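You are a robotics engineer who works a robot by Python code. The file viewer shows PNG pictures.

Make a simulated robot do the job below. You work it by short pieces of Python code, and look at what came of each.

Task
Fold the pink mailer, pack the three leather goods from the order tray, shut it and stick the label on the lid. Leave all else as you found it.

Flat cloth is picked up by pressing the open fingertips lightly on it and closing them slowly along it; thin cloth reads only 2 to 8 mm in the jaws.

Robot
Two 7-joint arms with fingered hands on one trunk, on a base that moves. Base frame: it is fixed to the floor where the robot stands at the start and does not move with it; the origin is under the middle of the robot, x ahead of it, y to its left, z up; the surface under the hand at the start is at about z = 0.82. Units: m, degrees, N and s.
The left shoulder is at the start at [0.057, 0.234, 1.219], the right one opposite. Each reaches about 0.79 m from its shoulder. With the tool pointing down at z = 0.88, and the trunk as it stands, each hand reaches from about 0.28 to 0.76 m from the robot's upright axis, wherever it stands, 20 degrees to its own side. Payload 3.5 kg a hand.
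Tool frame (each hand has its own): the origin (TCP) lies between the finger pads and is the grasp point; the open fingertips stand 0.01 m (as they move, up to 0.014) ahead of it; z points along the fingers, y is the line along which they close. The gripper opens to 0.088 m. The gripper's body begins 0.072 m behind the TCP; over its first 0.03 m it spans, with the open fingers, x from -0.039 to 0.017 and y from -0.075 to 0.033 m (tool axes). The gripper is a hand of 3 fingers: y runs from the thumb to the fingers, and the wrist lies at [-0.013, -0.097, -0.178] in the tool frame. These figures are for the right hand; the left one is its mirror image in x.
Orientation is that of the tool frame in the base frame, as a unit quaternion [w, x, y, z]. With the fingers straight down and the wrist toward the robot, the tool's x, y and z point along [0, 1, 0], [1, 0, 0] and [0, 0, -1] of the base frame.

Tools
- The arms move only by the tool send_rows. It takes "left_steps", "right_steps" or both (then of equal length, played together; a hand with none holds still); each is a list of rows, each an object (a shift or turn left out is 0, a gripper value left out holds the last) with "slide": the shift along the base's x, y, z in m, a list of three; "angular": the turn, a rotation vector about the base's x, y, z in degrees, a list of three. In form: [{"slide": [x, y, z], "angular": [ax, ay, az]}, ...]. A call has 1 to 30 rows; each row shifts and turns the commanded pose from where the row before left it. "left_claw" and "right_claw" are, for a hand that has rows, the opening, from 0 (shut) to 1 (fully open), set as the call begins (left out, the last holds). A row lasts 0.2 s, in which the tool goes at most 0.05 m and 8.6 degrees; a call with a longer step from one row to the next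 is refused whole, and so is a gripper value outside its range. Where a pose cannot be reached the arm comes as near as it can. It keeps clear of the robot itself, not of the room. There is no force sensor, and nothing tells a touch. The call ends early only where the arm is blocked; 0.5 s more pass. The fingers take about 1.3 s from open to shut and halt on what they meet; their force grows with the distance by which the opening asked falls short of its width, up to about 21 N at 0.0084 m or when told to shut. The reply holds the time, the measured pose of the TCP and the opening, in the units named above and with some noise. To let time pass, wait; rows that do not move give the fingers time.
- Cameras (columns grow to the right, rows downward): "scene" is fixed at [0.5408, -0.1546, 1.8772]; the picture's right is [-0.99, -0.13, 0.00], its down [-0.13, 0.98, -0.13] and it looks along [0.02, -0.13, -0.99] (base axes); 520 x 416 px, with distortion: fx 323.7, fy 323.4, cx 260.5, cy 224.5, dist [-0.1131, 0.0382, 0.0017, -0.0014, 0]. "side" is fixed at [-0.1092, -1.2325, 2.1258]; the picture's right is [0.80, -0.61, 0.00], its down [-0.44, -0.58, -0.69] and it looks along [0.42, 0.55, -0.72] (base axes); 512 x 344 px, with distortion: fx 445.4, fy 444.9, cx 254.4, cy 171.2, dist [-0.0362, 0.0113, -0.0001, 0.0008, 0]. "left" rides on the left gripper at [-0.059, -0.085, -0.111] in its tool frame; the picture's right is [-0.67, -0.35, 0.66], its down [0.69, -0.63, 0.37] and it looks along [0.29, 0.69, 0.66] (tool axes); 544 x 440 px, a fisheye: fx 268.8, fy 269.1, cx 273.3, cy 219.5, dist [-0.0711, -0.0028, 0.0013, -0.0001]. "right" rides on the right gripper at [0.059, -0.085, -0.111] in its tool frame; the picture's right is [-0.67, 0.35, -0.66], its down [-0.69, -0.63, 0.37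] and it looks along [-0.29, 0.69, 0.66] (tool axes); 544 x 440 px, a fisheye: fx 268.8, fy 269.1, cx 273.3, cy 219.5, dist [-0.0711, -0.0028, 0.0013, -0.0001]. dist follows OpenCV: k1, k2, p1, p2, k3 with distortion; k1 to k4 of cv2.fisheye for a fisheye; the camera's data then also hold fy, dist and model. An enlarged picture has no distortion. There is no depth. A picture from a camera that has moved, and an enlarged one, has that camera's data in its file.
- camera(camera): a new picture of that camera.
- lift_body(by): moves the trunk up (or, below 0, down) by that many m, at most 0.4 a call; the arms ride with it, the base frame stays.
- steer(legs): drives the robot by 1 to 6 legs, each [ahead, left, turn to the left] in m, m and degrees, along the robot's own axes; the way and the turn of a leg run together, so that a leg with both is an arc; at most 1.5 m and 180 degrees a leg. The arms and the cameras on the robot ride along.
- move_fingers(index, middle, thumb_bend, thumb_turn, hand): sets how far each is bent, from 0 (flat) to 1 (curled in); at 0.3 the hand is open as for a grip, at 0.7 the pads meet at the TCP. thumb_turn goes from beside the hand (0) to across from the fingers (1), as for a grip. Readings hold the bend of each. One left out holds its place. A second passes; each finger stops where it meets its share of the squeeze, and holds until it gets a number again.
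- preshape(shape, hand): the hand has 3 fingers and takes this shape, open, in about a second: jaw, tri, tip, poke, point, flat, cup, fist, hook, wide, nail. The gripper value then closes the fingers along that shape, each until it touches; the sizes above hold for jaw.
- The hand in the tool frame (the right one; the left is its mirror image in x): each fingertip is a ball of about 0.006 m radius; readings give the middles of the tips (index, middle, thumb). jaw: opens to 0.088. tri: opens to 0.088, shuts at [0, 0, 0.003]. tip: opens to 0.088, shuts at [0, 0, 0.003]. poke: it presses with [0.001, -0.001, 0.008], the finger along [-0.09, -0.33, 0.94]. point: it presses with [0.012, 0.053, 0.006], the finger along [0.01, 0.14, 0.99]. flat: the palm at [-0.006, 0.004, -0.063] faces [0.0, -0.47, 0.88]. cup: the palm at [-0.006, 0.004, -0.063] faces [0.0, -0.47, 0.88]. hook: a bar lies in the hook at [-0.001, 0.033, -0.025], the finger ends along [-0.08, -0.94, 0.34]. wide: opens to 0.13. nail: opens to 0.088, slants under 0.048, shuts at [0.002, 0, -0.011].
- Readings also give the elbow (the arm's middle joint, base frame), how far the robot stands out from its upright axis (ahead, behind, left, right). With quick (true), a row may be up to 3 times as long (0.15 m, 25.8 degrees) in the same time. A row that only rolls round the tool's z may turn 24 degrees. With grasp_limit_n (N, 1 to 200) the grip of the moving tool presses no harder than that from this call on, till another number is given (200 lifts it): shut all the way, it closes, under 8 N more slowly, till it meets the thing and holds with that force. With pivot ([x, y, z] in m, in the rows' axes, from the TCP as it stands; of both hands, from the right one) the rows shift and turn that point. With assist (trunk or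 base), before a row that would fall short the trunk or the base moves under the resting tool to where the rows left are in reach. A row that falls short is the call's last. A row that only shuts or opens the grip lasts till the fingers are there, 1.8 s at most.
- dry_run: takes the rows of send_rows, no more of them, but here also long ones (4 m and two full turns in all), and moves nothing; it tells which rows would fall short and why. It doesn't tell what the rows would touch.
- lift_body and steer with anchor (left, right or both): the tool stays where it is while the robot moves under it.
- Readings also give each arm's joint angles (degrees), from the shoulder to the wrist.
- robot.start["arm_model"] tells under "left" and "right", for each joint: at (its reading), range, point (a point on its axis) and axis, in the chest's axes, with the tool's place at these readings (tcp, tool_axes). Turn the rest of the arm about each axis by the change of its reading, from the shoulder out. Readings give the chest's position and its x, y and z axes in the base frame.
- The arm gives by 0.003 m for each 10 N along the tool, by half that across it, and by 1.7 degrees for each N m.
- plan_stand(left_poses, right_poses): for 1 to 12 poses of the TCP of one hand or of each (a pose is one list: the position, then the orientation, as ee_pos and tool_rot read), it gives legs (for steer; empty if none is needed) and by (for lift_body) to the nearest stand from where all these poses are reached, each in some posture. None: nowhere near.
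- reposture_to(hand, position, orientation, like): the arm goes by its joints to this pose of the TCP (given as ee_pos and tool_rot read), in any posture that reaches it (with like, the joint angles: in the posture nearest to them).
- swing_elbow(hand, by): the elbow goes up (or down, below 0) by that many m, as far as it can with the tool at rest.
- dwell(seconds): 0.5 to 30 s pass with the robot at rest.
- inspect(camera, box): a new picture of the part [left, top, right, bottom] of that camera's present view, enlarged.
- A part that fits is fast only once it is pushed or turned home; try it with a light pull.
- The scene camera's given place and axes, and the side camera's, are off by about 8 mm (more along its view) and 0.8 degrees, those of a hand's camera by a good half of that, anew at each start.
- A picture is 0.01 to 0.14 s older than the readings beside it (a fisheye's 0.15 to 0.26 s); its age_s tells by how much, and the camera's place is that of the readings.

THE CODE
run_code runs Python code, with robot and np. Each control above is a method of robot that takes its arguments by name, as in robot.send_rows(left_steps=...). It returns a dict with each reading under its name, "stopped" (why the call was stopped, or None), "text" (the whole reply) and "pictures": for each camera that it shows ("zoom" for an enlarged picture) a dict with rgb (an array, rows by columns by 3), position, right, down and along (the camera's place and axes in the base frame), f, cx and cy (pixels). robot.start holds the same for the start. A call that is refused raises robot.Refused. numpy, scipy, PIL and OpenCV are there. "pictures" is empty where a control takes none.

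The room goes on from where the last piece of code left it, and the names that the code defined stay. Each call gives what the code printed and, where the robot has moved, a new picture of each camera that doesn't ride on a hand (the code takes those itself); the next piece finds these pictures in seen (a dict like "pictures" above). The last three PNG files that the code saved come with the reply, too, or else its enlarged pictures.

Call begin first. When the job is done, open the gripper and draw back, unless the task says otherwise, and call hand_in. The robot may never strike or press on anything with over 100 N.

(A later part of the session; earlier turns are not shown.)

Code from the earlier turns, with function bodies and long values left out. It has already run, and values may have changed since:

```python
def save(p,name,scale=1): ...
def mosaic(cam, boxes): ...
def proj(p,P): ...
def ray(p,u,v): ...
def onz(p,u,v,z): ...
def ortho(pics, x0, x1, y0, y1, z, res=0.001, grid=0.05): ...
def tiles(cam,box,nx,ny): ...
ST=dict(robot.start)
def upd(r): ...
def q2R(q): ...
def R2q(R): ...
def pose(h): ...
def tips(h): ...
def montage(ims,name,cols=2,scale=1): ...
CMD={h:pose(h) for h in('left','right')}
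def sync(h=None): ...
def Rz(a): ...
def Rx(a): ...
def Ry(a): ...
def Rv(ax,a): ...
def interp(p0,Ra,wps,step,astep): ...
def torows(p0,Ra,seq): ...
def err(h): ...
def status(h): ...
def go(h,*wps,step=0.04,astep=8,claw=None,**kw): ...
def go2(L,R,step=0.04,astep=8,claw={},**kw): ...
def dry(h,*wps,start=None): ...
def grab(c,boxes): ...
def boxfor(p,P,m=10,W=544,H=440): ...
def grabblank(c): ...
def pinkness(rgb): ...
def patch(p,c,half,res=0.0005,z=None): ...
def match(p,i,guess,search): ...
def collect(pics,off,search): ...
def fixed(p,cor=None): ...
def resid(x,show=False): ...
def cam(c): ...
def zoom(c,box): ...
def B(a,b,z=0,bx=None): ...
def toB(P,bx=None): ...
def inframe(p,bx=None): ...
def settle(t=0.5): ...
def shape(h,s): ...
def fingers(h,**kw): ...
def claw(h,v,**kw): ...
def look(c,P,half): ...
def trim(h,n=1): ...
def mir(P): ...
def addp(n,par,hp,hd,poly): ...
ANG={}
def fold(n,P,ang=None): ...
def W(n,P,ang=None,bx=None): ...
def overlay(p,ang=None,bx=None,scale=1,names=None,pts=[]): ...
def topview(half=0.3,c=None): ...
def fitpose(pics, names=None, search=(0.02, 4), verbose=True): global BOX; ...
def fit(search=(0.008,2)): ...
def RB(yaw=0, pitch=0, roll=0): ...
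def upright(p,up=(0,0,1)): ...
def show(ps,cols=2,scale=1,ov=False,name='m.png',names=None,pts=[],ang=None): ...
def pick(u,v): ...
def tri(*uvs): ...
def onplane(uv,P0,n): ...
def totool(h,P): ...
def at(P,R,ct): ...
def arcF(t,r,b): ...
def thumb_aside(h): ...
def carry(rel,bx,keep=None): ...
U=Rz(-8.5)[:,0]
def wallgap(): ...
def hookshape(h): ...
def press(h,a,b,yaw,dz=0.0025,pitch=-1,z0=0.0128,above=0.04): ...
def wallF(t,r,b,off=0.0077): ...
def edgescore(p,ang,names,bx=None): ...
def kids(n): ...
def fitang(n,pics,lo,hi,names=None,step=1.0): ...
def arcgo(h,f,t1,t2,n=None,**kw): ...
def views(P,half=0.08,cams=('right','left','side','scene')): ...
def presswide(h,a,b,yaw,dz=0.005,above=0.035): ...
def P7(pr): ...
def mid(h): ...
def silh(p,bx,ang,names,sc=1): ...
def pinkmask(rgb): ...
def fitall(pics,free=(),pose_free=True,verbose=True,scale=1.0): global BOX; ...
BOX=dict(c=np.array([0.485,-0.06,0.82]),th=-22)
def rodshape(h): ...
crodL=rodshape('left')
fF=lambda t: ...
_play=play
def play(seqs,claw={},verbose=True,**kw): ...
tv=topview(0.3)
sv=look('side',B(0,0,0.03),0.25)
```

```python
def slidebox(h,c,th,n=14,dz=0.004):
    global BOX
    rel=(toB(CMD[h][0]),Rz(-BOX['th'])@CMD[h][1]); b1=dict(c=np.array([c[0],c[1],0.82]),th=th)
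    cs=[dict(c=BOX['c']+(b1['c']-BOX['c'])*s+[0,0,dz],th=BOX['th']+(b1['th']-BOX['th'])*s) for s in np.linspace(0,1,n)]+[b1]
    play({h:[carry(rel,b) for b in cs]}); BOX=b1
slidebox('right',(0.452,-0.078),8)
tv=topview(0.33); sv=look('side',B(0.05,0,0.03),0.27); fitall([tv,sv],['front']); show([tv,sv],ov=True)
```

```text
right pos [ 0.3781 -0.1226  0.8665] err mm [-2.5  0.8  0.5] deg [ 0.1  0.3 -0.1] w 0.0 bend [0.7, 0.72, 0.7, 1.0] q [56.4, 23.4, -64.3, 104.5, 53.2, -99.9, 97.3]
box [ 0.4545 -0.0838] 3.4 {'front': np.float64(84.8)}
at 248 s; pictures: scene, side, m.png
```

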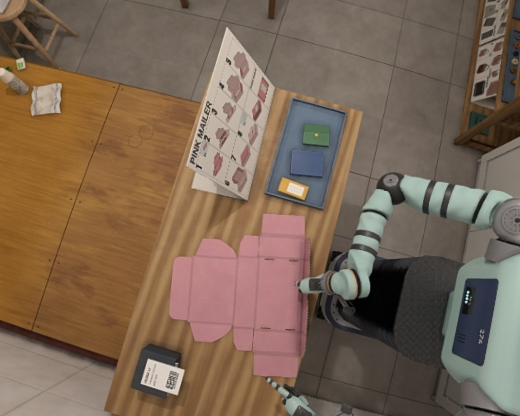

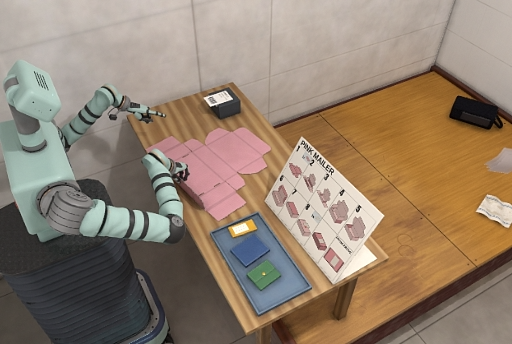

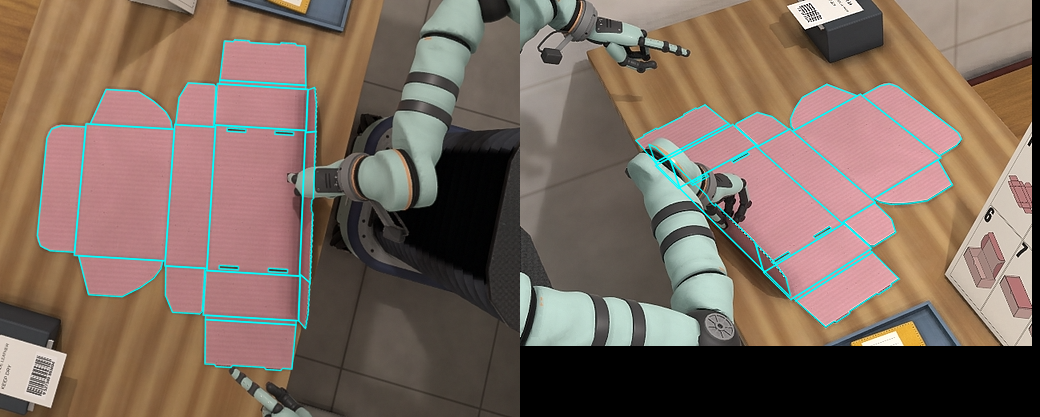

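```python
shape('left','flat'); settle(); thumb_aside('left')
crod2=np.array([0.0,0.085,-0.0187])
def liftpose(al):
    t=np.radians(6.2+al); return (B(0.3475-0.427*np.cos(t)+0.0005*al,-0.035,0.427*np.sin(t)),RB(2,-al*0.8))
for yaw in(-55,-65,-75):
    Lp=[at(B(0.15,0.09,0.010),RB(yaw,15),crod2),at(B(0.082,0.09,0.075),RB(yaw,15),crod2),at(B(0.02,0.09,0.06),RB(yaw,15),crod2)]
    Rp=[liftpose(0),liftpose(24)]
    r=robot.plan_stand(left_poses=[P7(x) for x in Lp],right_poses=[P7(x) for x in Rp]); print(yaw,r['text'])
    print(dry('left',at(B(0.10,0.22,0.1),RB(yaw,15),crod2),Lp[0]))
print(dry('right',*[liftpose(a) for a in(0,8,16,24)]))
```

```text
left [0.0, 0.0, 0.04, 0.0] [[-0.0094, 0.0813, -0.0199], [0.0087, 0.0886, -0.0159], [-0.0897, -0.0385, -0.0737]]
-55 legs: [[0.075, 0.0, 0.0]]
by: 0.0
every row is in reach
left fingertips at the last pose, as now bent (base frame): [[0.587, 0.014, 0.831], [0.607, 0.019, 0.829], [0.444, 0.065, 0.852]]
-65 legs: [[0.075, 0.0, 0.0]]
by: -0.1
every row is in reach
left fingertips at the last pose, as now bent (base frame): [[0.586, 0.016, 0.831], [0.607, 0.017, 0.829], [0.455, 0.091, 0.852]]
-75 legs: [[0.075, 0.0, 0.0]]
by: -0.1
every row is in reach
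left fingertips at the last pose, as now bent (base frame): [[0.586, 0.018, 0.831], [0.607, 0.015, 0.83], [0.47, 0.115, 0.852]]
every row is in reach
right fingertips at the last pose, as now bent (base frame): [[0.446, -0.114, 1.031], [0.448, -0.128, 1.033], [0.438, -0.12, 1.034]]
at 253 s; pictures: scene, side
```

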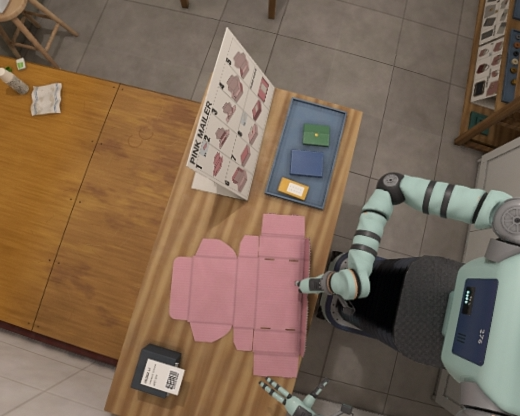

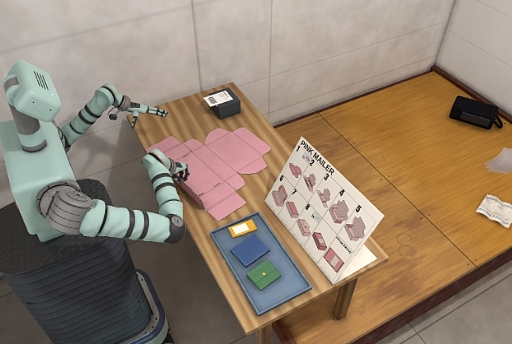

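```python
shape('left','flat'); settle(); print(ST['left_fingertips'])
c0=CMD['right']; r=upd(robot.steer(legs=[[0.06,0.0,0]],anchor='right')); sync(); print(ST['robot x, y, heading'],r['stopped'],pose('right')[0]-c0[0])
RLrod=RB(-80,15)
go('left',at(B(0.13,0.26,0.12),RB(-50,15),crod2),at(B(0.13,0.27,0.05),RLrod,crod2)); print(wallgap(),ST['left_elbow'])
go('right',*[liftpose(a) for a in(1,4,8,12,16,20,24)],step=0.02)
ps=[upright(look('left',B(0.16,0.11,0.03),0.13)),look('side',B(0.12,0,0.08),0.25)]; show(ps)
```

```text
[[-0.0094, 0.0813, -0.0199], [0.0087, 0.0886, -0.0159], [-0.0335, 0.0472, -0.0396]]
[-0.0098, -0.0997, -8.4] None [-0.00292042  0.00047571  0.0004    ]
left pos [0.5517 0.2661 0.8286] err mm [ 1.5 -2.5 -1.3] deg [-0.5 -0.1 -0.3] w 0.0 bend [0.0, 0.0, 0.7, 0.0] q [36.2, 41.4, 16.3, 41.2, 116.7, -115.5, -59.0]
0.152 [0.2685, 0.2911, 1.017]
right pos [ 0.4482 -0.1185  1.0354] err mm [1.1 0.8 0.6] deg [ 0.1  0.  -0.1] w 0.0 bend [0.7, 0.71, 0.7, 1.0] q [78.4, 18.7, -47.7, 93.0, 106.5, -134.5, 111.3]
at 262 s; pictures: scene, side, m.png
```

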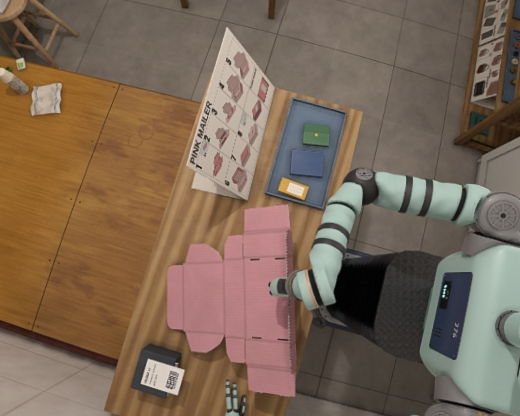

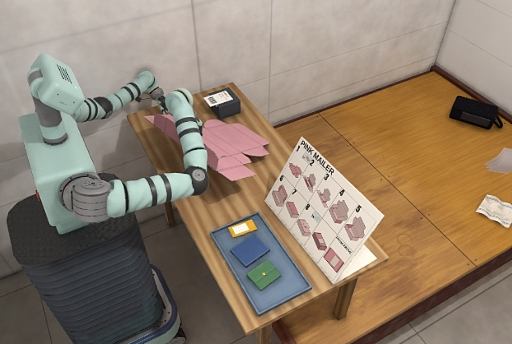

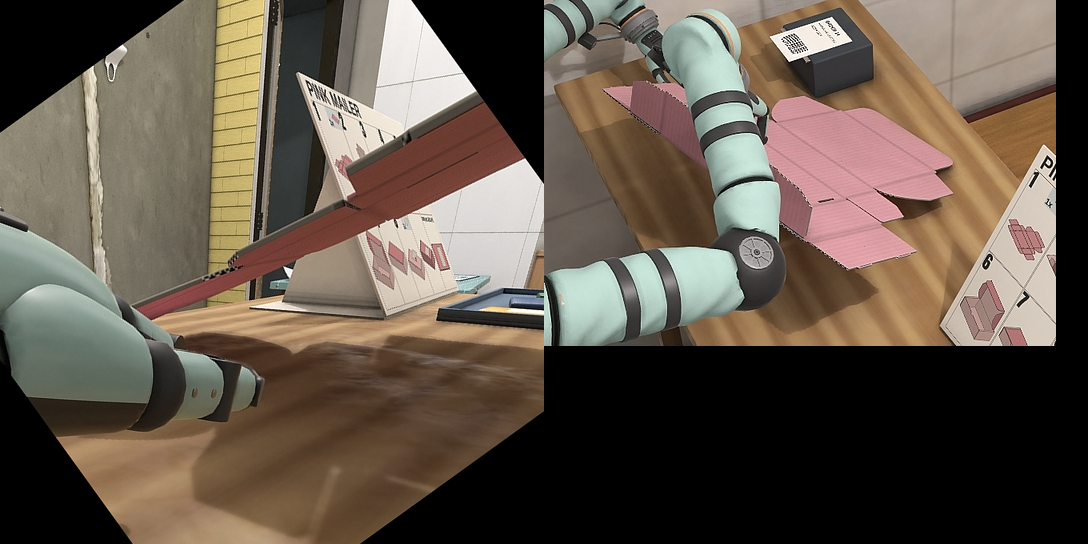

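```python
print(dry('left',at(B(0.14,0.2,0.016),RLrod,crod2),at(B(0.146,0.08,0.016),RLrod,crod2)))
go('left',at(B(0.14,0.2,0.016),RLrod,crod2),at(B(0.146,0.08,0.016),RLrod,crod2),step=0.025)
go('right',*[liftpose(a) for a in(20,16,12,8)],step=0.02)
ps=[upright(look('left',B(0.14,0.11,0.03),0.10)),look('side',B(0.12,0,0.05),0.25)]; show(ps)
```

```text
every row is in reach
left fingertips at the last pose, as now bent (base frame): [[0.585, 0.007, 0.836], [0.606, 0.003, 0.834], [0.553, 0.038, 0.846]]
left pos [0.5775 0.0806 0.7974] err mm [-0.1  0.7  1.5] deg [-0.1  0.1 -0. ] w 0.0 bend [0.0, 0.0, 0.7, 0.0] q [35.9, 23.4, 8.5, 57.3, 98.4, -96.6, -51.7]
right pos [ 0.3953 -0.1234  0.9257] err mm [ 1.  -0.9  1. ] deg [0.1 0.  0. ] w 0.0 bend [0.71, 0.72, 0.7, 1.0] q [57.6, 19.7, -56.8, 113.3, 73.8, -126.3, 112.0]
at 266 s; pictures: scene, side, m.png
```

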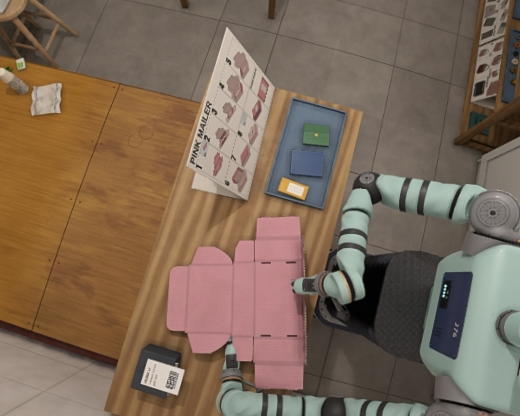

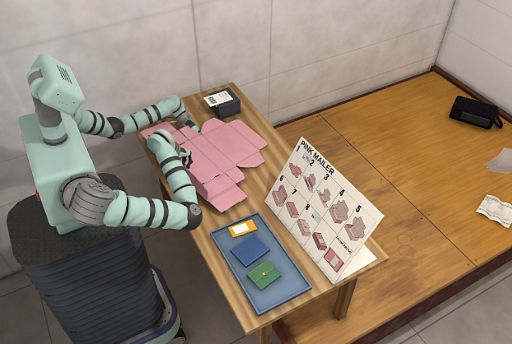

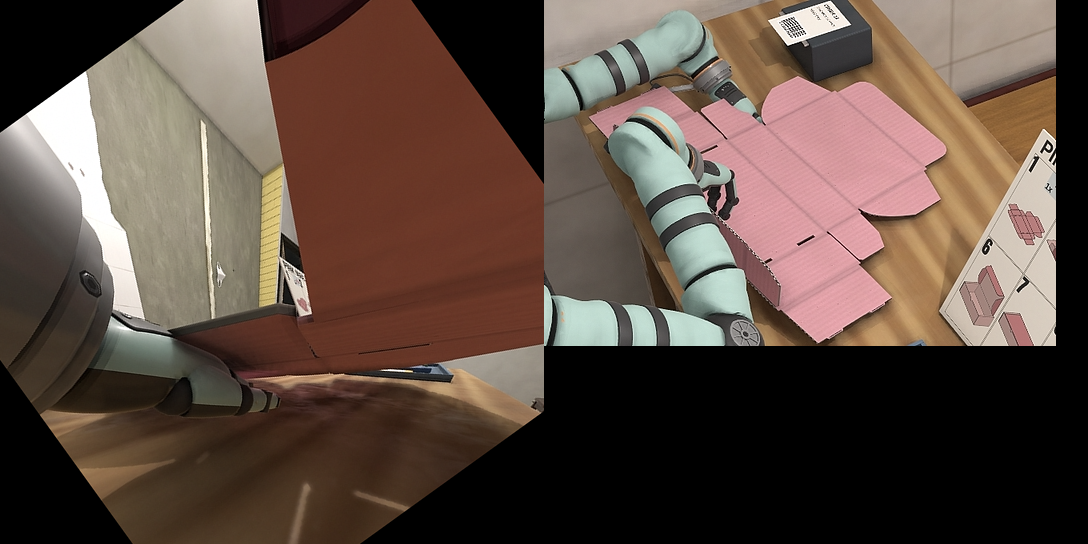

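```python
RLrod=RB(-90,15); print(dry('left',at(B(0.146,0.085,0.016),RLrod,crod2)))
go('left',at(B(0.146,0.085,0.014),RLrod,crod2),astep=4)
go('right',*[liftpose(a) for a in(5,2,0)],step=0.015)
ps=[upright(look('left',B(0.12,0.11,0.03),0.10)),look('side',B(0.08,0,0.05),0.25),upright(look('right',B(0.05,0.05,0.02),0.15)),topview(0.33)]; show(ps)
```

```text
every row is in reach
left fingertips at the last pose, as now bent (base frame): [[0.585, 0.014, 0.836], [0.605, 0.006, 0.834], [0.559, 0.05, 0.846]]
left pos [0.5921 0.0874 0.7944] err mm [1.5 0.5 0.5] deg [-0.2  0.2  0. ] w 0.0 bend [0.0, 0.0, 0.7, 0.0] q [48.5, 25.3, 8.6, 33.1, 101.7, -103.2, -66.1]
right pos [ 0.3807 -0.1247  0.8666] err mm [ 0.9 -1.3  0.5] deg [-0.2  0.3 -0.2] w 0.0 bend [0.71, 0.72, 0.7, 1.0] q [50.2, 21.2, -65.2, 114.7, 53.2, -115.1, 108.8]
at 269 s; pictures: scene, side, m.png
```

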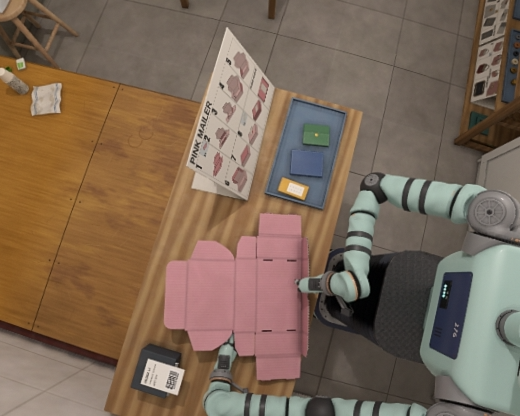

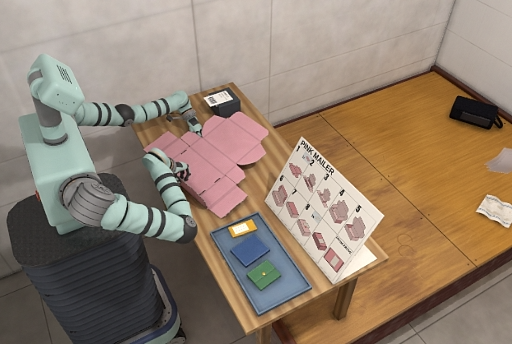

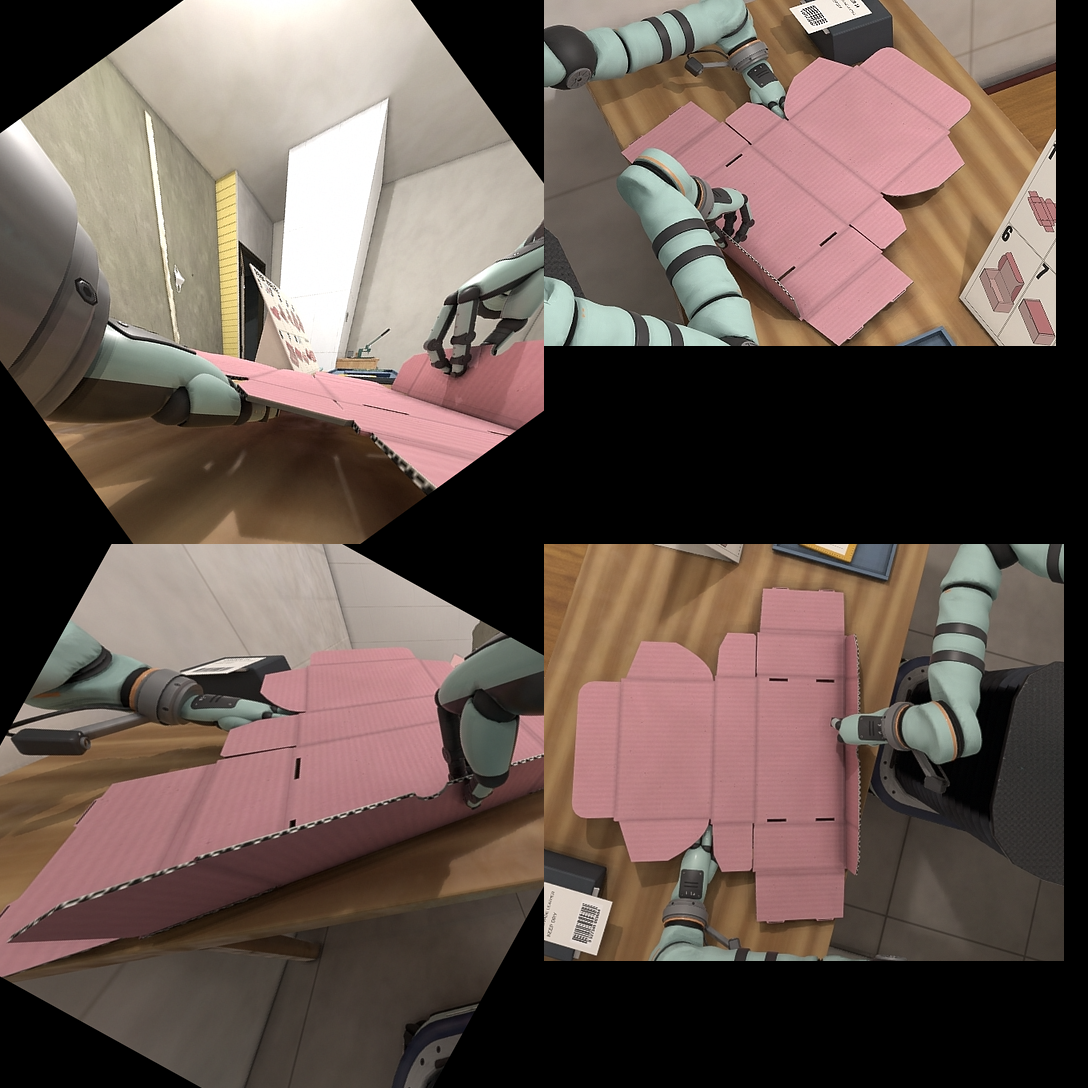

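```python
claw('right',0.4,verbose=False); go('right',(CMD['right'][0]+[0,0,0.065],None),verbose=False)
Rh=RB(85,-1,-22)
print(dry('right',(B(-0.03,0.02,0.11),Rh),(B(-0.022,0.025,0.0),Rh)))
go('right',(B(-0.03,0.02,0.11),Rh),verbose=False); shape('right','wide'); settle()
t=np.array(ST['right_fingertips']); print(t@Rh.T, ST['right_elbow'])
tv=topview(0.3); ANG['back']=5; show([tv,look('side',B(0.03,0,0.05),0.22)],ov=True)
```

```text
every row is in reach
right fingertips at the last pose, as now bent (base frame): [[0.43, -0.038, 0.814], [0.443, -0.038, 0.82], [0.433, -0.086, 0.817]]
[[-0.00709864  0.07042325  0.00819179]
 [ 0.00744291  0.07119692  0.01230821]
 [-0.00754524 -0.07048201  0.01308645]] [0.2774, -0.4328, 1.0901]
at 277 s; pictures: scene, side, m.png
```

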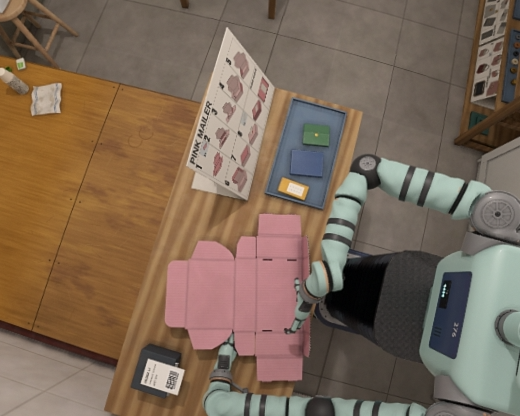

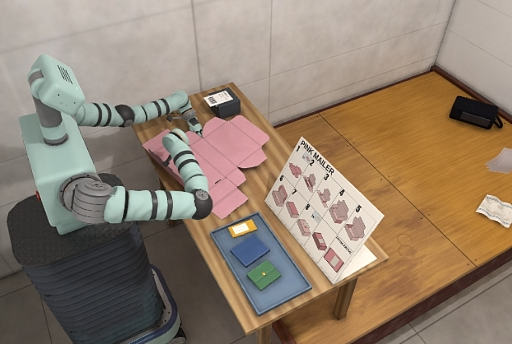

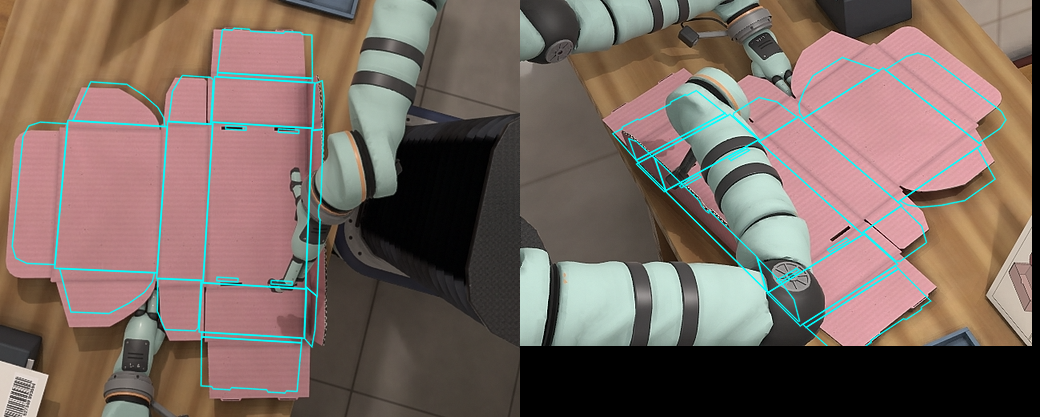

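```python
BOX=dict(c=np.array([0.453,-0.08,0.82]),th=5.3)
Rh=RB(85,1,-22)
go('right',(B(-0.013,0.02,0.04),Rh),(B(-0.013,0.02,0.012),Rh),step=0.015,verbose=False); trim('right'); go('right',(B(-0.013,0.02,-0.010),Rh),step=0.006); print(tips('right')[:,2])
tv=topview(0.33); sv=look('side',B(0.05,0,0.05),0.27); ANG['back']=25
fitall([tv,sv],['back','lid','front']); show([tv,sv,upright(look('right',B(0.1,0.1,0.03),0.13)),upright(look('left',B(0.05,0.05,0.03),0.13))],ov=True)
```

```text
right pos [ 0.4382 -0.062   0.8174] err mm [-0.  -0.7  7.4] deg [ 0.3 -0.1 -0.2] w 0.1299 bend [0.12, 0.15, 0.0, 1.0] q [58.7, 21.6, -71.3, 89.0, 65.7, -48.9, -15.5]
[0.83024832 0.83392463 0.83035788]
box [ 0.4607 -0.0825] 5.7 {'back': np.float64(28.5), 'lid': np.float64(-5.4), 'front': np.float64(81.1)}
at 280 s; pictures: scene, side, m.png
```

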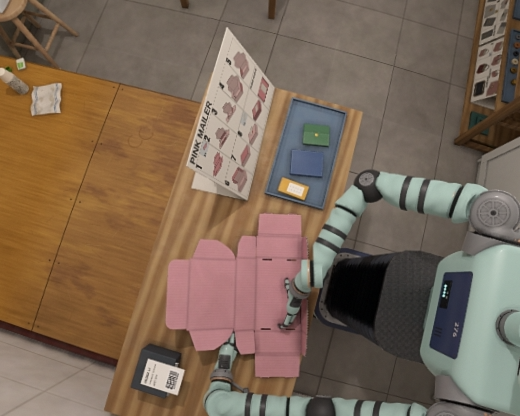

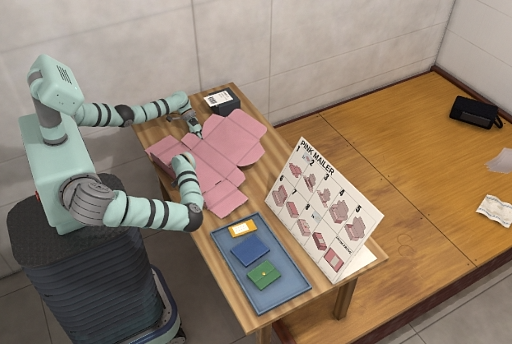

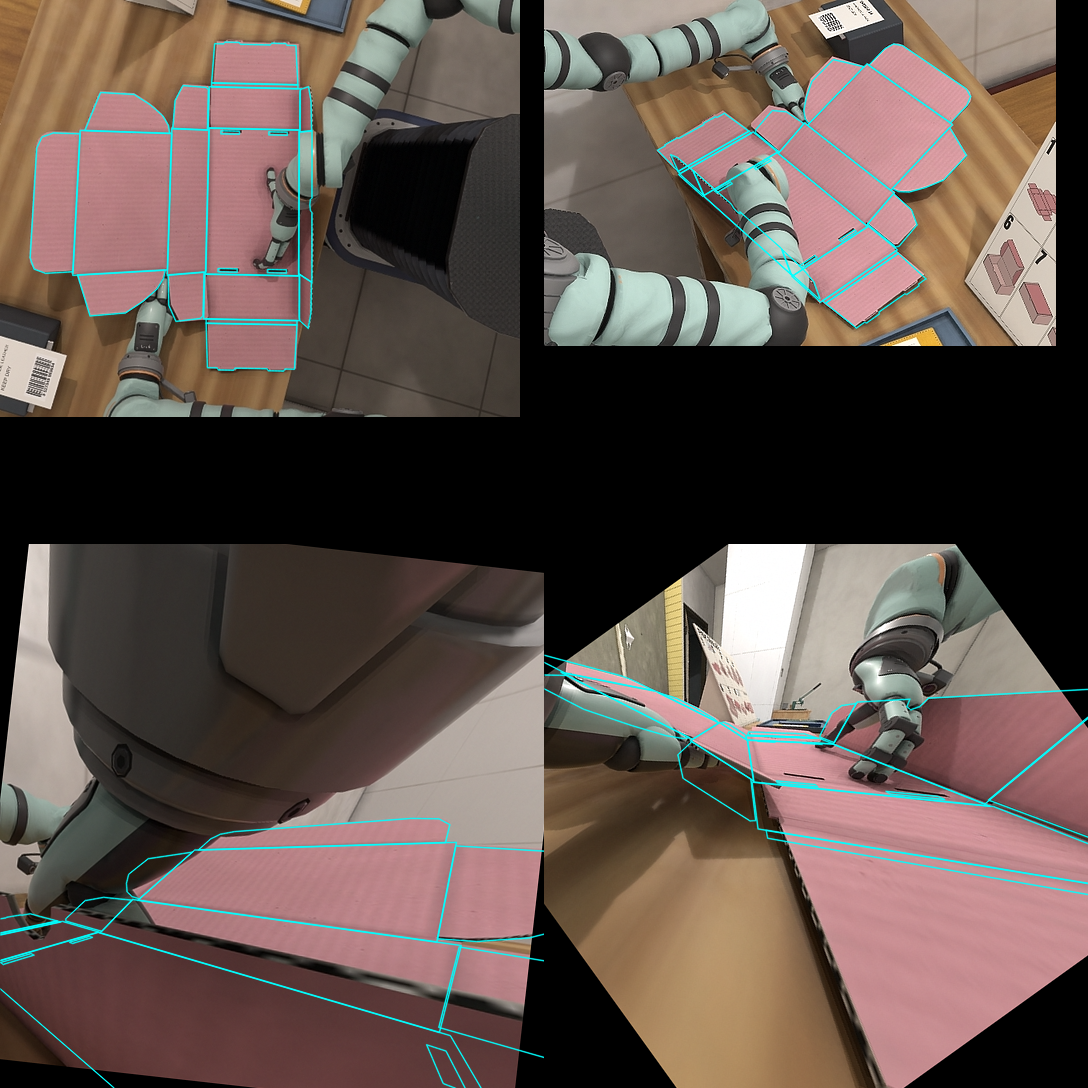

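```python
crodL=np.array([-0.0094,0.0813,-0.02])
print(toB(tips('left')))
def wallB(t,r,b,off=0.0077):
    t=np.radians(t); return B(0.074+r*np.cos(t)+off*np.sin(t),b,0.001+r*np.sin(t)-off*np.cos(t))
fB=lambda t: at(wallB(t,0.059,0.092,0.0077+0.009*max(0,np.cos(np.radians(t)))),RB(-88,12,np.interp(t,[25,80],[0,-15])),crodL)
print(fB(80)[1]@np.array([-0.059,-0.085,-0.111])+fB(80)[0], fB(80)[1]@np.array(ST['left_fingertips'][2])+fB(80)[0]-wallB(80,0.059,0.092))
print(dry('left',*[fB(t) for t in(30,50,80,110,135)]))
```

```text
[[0.13298932 0.08476571 0.01533476]
 [0.15182768 0.07451043 0.0113958 ]
 [0.11058958 0.12361827 0.02140273]]
[0.48678949 0.19369184 0.94291347] [-0.02443462  0.03497677  0.01607334]
every row is in reach
left fingertips at the last pose, as now bent (base frame): [[0.489, 0.013, 0.869], [0.507, 0.007, 0.861], [0.463, 0.047, 0.884]]
at 280 s; pictures: scene, side
```

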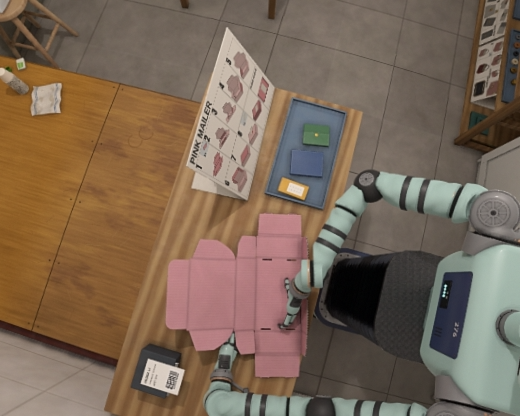

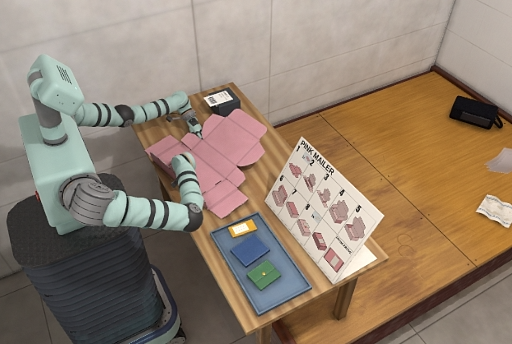

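```python
fB=lambda t: at(wallB(t,0.059,0.092,0.0077+0.009*max(0,np.cos(np.radians(t)))),RB(-88,12,0),crodL)
arcgo('left',fB,24,66)
ANG.update(back=72,lid=0,earBL=10)
tv=topview(0.33); sv=look('side',B(0.05,0,0.09),0.27)
fitall([tv,sv],['back','lid']); show([tv,sv,upright(look('left',B(0.08,0.1,0.04),0.1))],ov=True)
```

```text
left pos [0.5584 0.097  0.8315] err mm [-0.3  1.3 -2.3] deg [0.2 0.2 0.3] w 0.0 bend [0.02, 0.0, 0.32, 0.0] q [34.8, 27.5, 6.3, 65.9, 104.6, -106.7, -42.8]
box [ 0.4584 -0.0823] 6.3 {'back': np.float64(60.8), 'lid': np.float64(-5.3)}
at 282 s; pictures: scene, side, m.png
```

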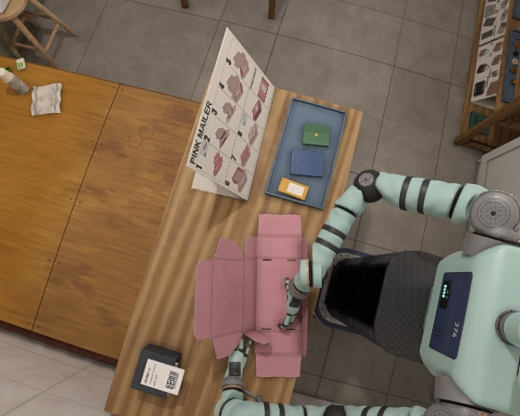

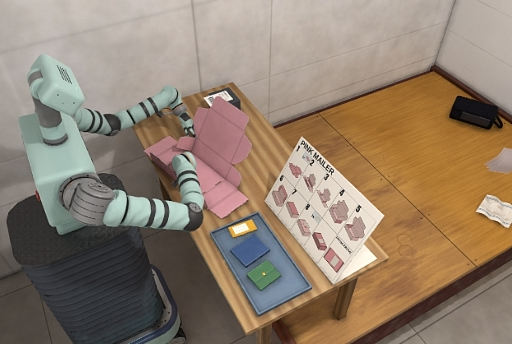

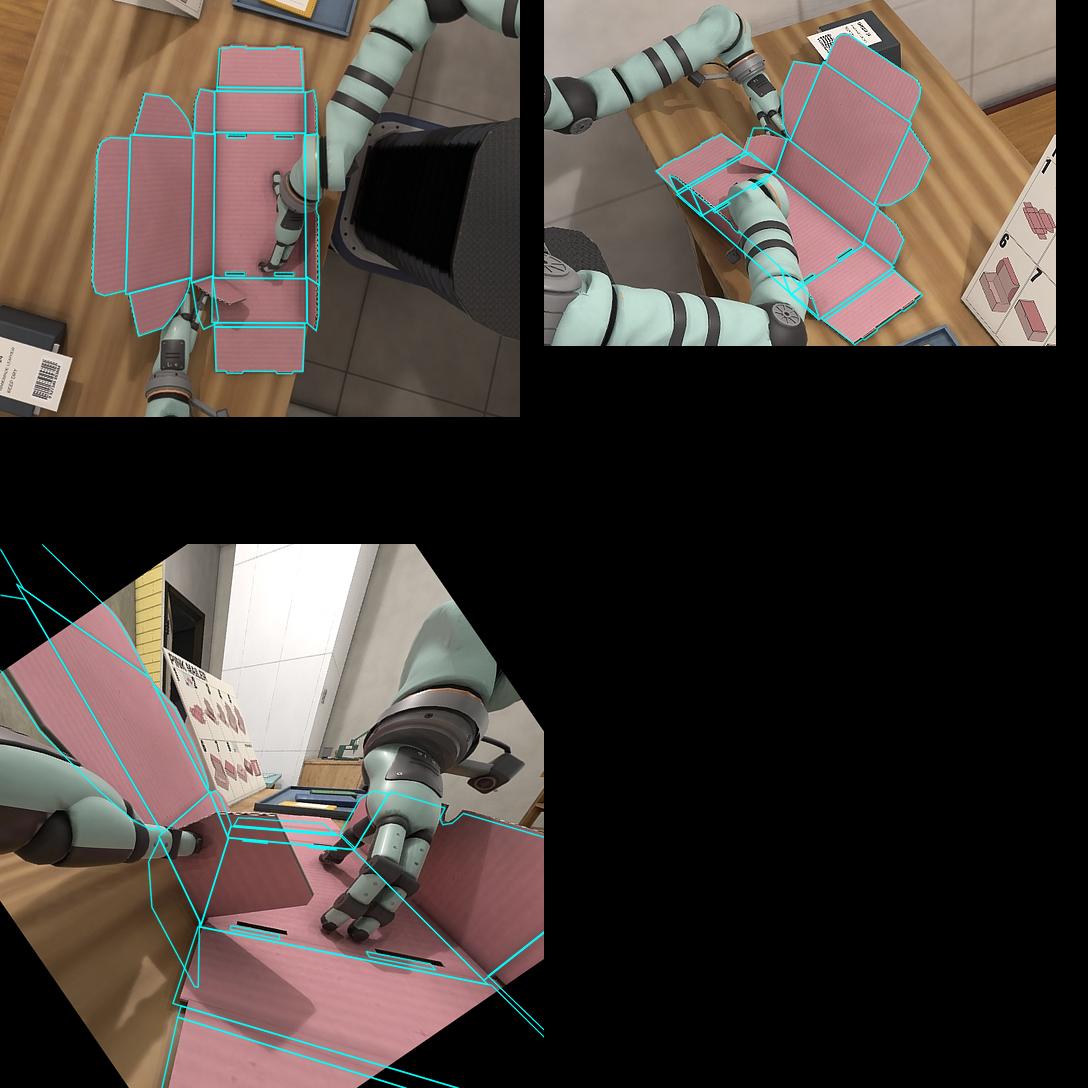

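```python
arcgo('left',fB,66,88); settle()
arcgo('left',fB,88,42,verbose=False)
p,R=CMD['left']; go('left',(p+Rz(BOX['th'])@[0.012,0.04,0.0],R),(p+Rz(BOX['th'])@[0.0,0.14,0.06],R),verbose=False)
crodL=rodshape('left')
ANG.update(back=40,lid=-4,earBL=30)
tv=topview(0.33); sv=look('side',B(0.05,0,0.09),0.27)
fitall([tv,sv],['back','lid']); pl=upright(look('left',B(0.11,0.12,0.04),0.1)); fitang('earBL',[pl,tv,sv],0,70); show([tv,sv,pl],ov=True,cols=3,scale=0.85)
```

```text
left pos [0.5289 0.0935 0.8431] err mm [-1.4 -0.9 -0.1] deg [-0.3  0.2  0.3] w 0.0 bend [0.0, 0.0, 0.32, 0.0] q [28.6, 28.4, 5.7, 77.5, 107.0, -107.0, -36.3]
left [0.0, 1.0, 1.0, 0.87] [[-0.0091, 0.0806, -0.0193], [0.0079, -0.0066, -0.0485], [-0.0155, 0.0271, -0.0217]]
box [ 0.4554 -0.0835] 6.3 {'back': np.float64(48.7), 'lid': np.float64(-0.9)}
earBL 43.0 peak/median 1.75
at 292 s; pictures: scene, side, m.png
```

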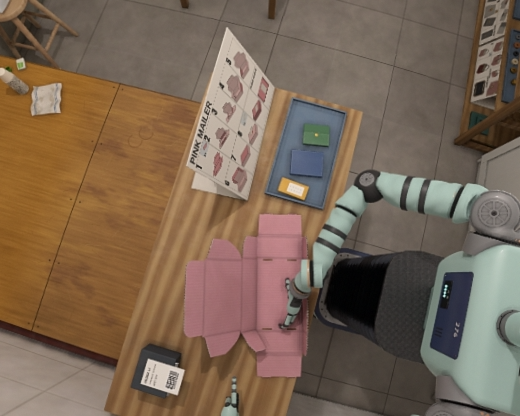

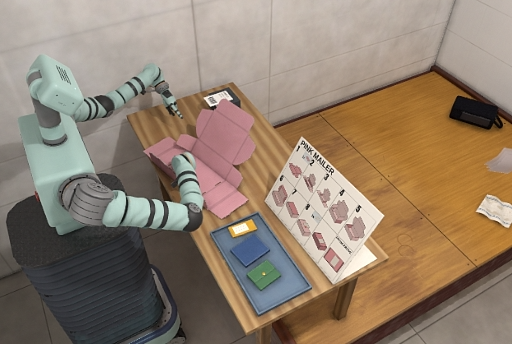

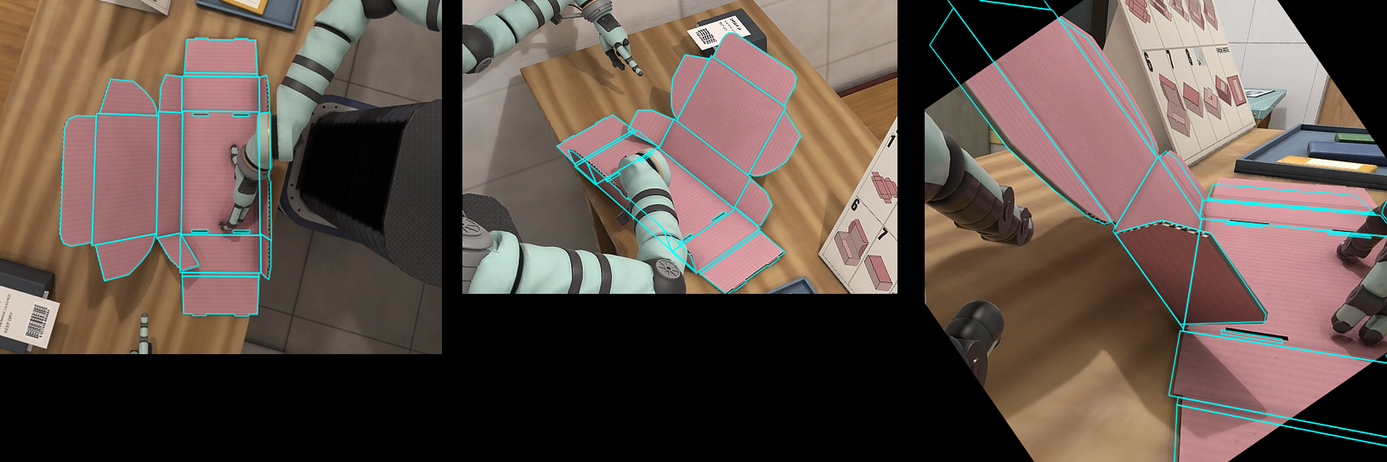

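```python
go('left',at(B(0.08,0.24,0.12),RB(-70,12),crodL),verbose=False)
ps=[]
for tb,tt in((0.8,0.6),(0.65,0.7),(0.9,0.4)):
    fingers('left',thumb_bend=tb,thumb_turn=tt); fingers('left',thumb_bend=tb,thumb_turn=tt); settle(); print(tb,tt,ST['left_bend'],ST['left_fingertips'])
    c_=pose('left')[0]+[0,0,0.03]
    ps+=[upright(look('left',c_,0.08)),look('side',c_,0.09),look('scene',c_,0.11)]
show(ps,3,0.8)
```

```text
0.8 0.6 [0.0, 1.0, 0.85, 0.67] [[-0.0103, 0.0815, -0.0218], [0.0079, -0.0066, -0.0485], [-0.0348, 0.0111, -0.013]]
0.65 0.7 [0.0, 1.0, 0.43, 0.74] [[-0.0103, 0.0815, -0.0218], [0.0079, -0.0066, -0.0485], [-0.0316, -0.0096, -0.0036]]
0.9 0.4 [0.0, 1.0, 0.96, 0.61] [[-0.0103, 0.0815, -0.0218], [0.0079, -0.0066, -0.0485], [-0.0344, 0.0221, -0.0217]]
at 301 s; pictures: scene, side, m.png
```

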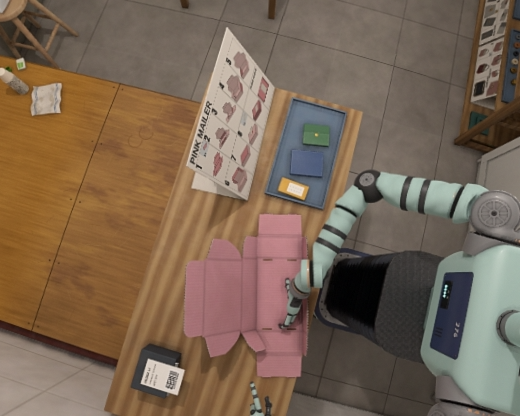

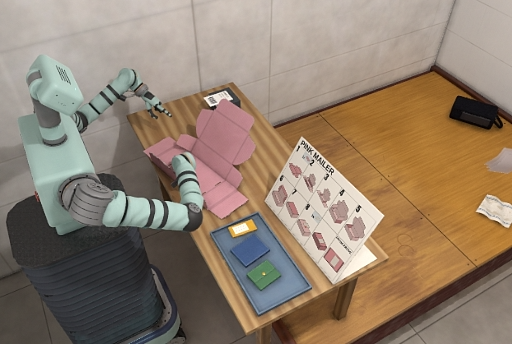

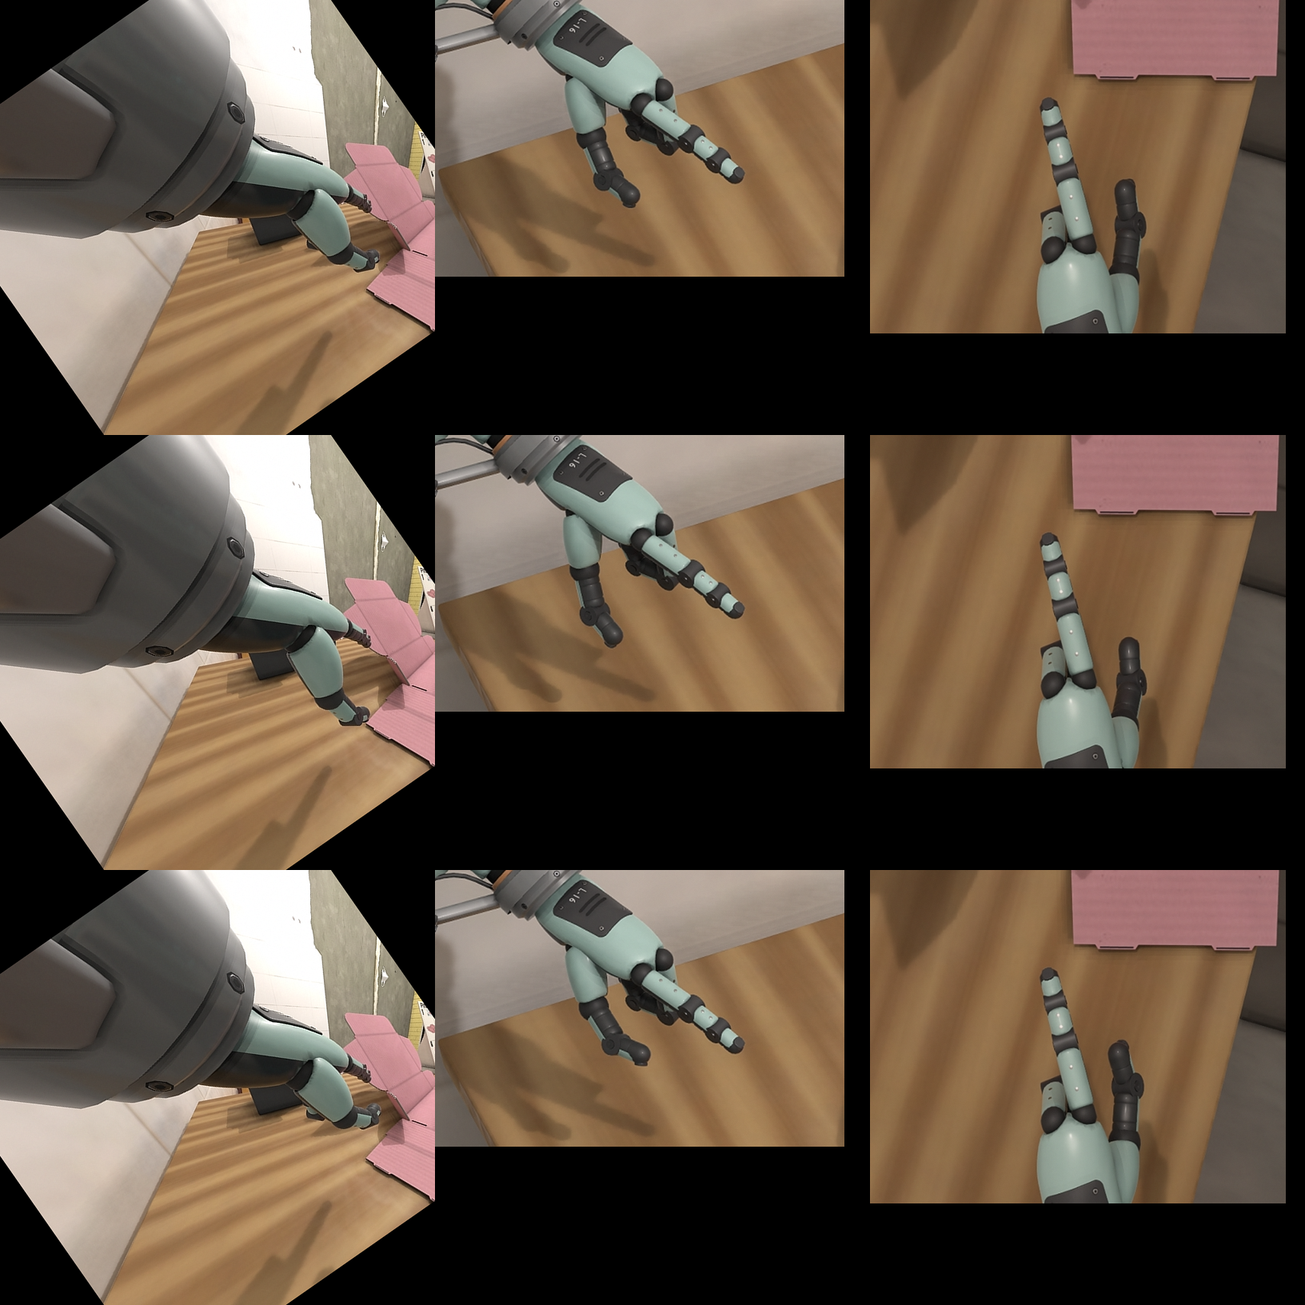

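```python
def frame(n,ang,bx=None):
    P=W(n,[[0,0,0],[1,0,0],[0,1,0],[0,0,1]],ang,bx); return P[0],(P[1:]-P[0]).T
def rel_to(n,ang,pr):
    o,R=frame(n,ang); return (R.T@(pr[0]-o),R.T@pr[1])
def from_rel(n,ang,rel,off=(0,0,0)):
    o,R=frame(n,ang); return (o+R@(rel[0]+np.array(off)),R@rel[1])
crodL=np.array([-0.0103,0.0815,-0.0215])
ref=rel_to('earBL',dict(back=90,earBL=0),at(wallB(90,0.059,0.095,0.0085),RB(-90,12,0),crodL))
def fork(th_,e,s,h=0): return from_rel('earBL',dict(back=th_,earBL=e),ref,(0,s,h))
print(dry('left',fork(49,43,0.10),fork(49,43,0.02),fork(49,12,0.02),fork(49,8,0),fork(90,3,0),fork(135,0,0)))
go('left',fork(49,43,0.11,-0.002)); print(wallgap())
go('left',fork(49,43,0.085,-0.002),verbose=False); trim('left')
show([upright(look('left',W('earBL',[[0.12,0.17,0]])[0],0.07)),look('scene',W('earBL',[[0.12,0.17,0]])[0],0.12),look('side',W('earBL',[[0.12,0.17,0]])[0],0.1)],3,0.85)
```

```text
left hand would fall short: row 4 (row 4: the arm is stretched; short by 0.005 m and 1.0 degrees; another posture of the arm reaches the last pose; with assist the robot looks for a place from which the rows are in reach)
left fingertips at the last pose, as now bent (base frame): [[0.484, 0.016, 0.868], [0.48, 0.107, 0.887], [0.469, 0.072, 0.843]]
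left pos [0.4412 0.1665 0.9008] err mm [ 0.7  0.8 -1.4] deg [-0.1  0.1  0.1] w 0.048 bend [0.0, 1.0, 0.96, 0.61] q [19.2, 53.2, -2.9, 95.8, 120.5, -108.8, 31.7]
0.102
at 304 s; pictures: scene, side, m.png
```

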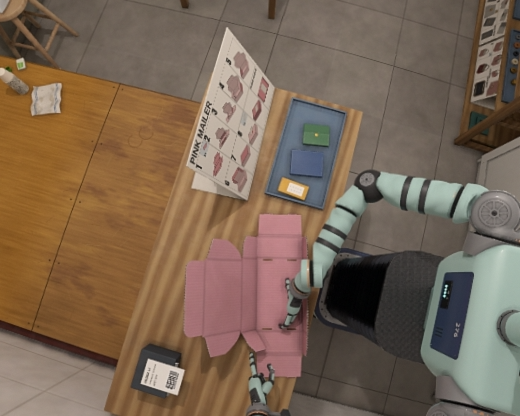

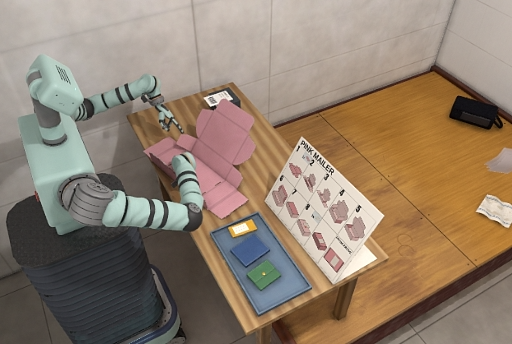

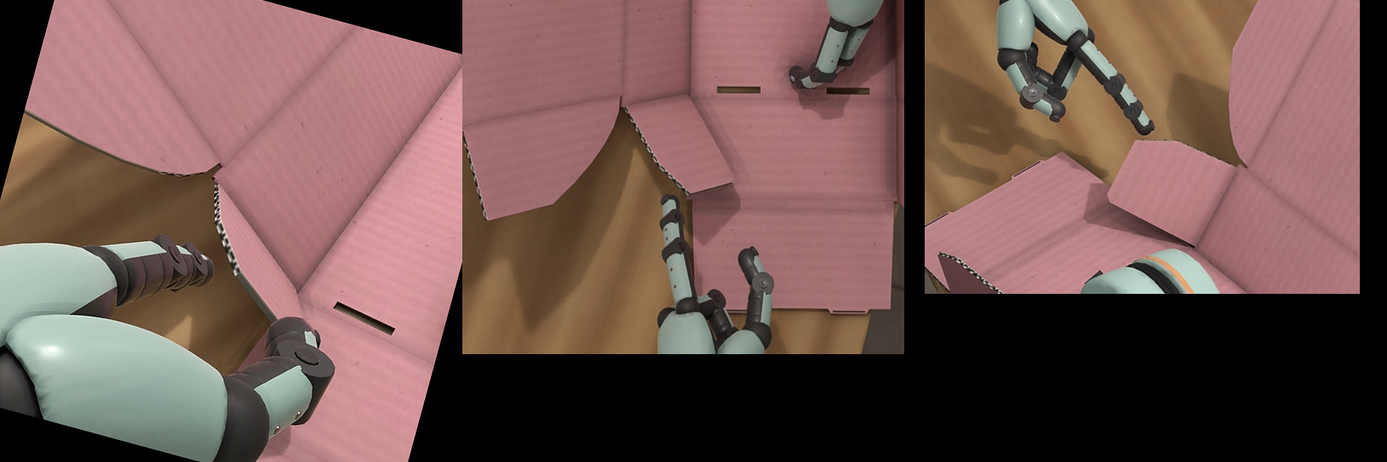

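```python
go('left',fork(49,43,0.024,-0.001),step=0.015,verbose=False)
ps=[upright(look('left',W('earBL',[[0.12,0.14,0]])[0],0.06))]
path=[fork(53,36,0.02),fork(58,28,0.014),fork(64,20,0.006),fork(72,12,0),fork(80,7,0),fork(90,2,0)]
print(dry('left',*path))
go('left',*path,step=0.015,astep=5); print(ST['left_fingertips'])
ANG.update(back=88,earBL=12,lid=0)
ps+=[upright(look('left',W('earBL',[[0.11,0.15,0]])[0],0.06)),look('scene',B(0.05,0.1,0.04),0.14),look('side',B(0.05,0.1,0.04),0.14)]
show(ps,2,0.9)
```

```text
every row is in reach
left fingertips at the last pose, as now bent (base frame): [[0.526, 0.021, 0.879], [0.531, 0.114, 0.889], [0.495, 0.075, 0.868]]
left pos [0.5259 0.0994 0.8402] err mm [-0.8  3.  -1.8] deg [ 0.1 -0.   0.3] w 0.0587 bend [0.0, 1.0, 0.87, 0.72] q [27.6, 30.1, 4.1, 78.3, 107.5, -104.8, -37.1]
[[-0.0038, 0.0861, -0.0273], [0.0079, -0.0066, -0.0485], [-0.0271, 0.0171, -0.0204]]
at 311 s; pictures: scene, side, m.png
```

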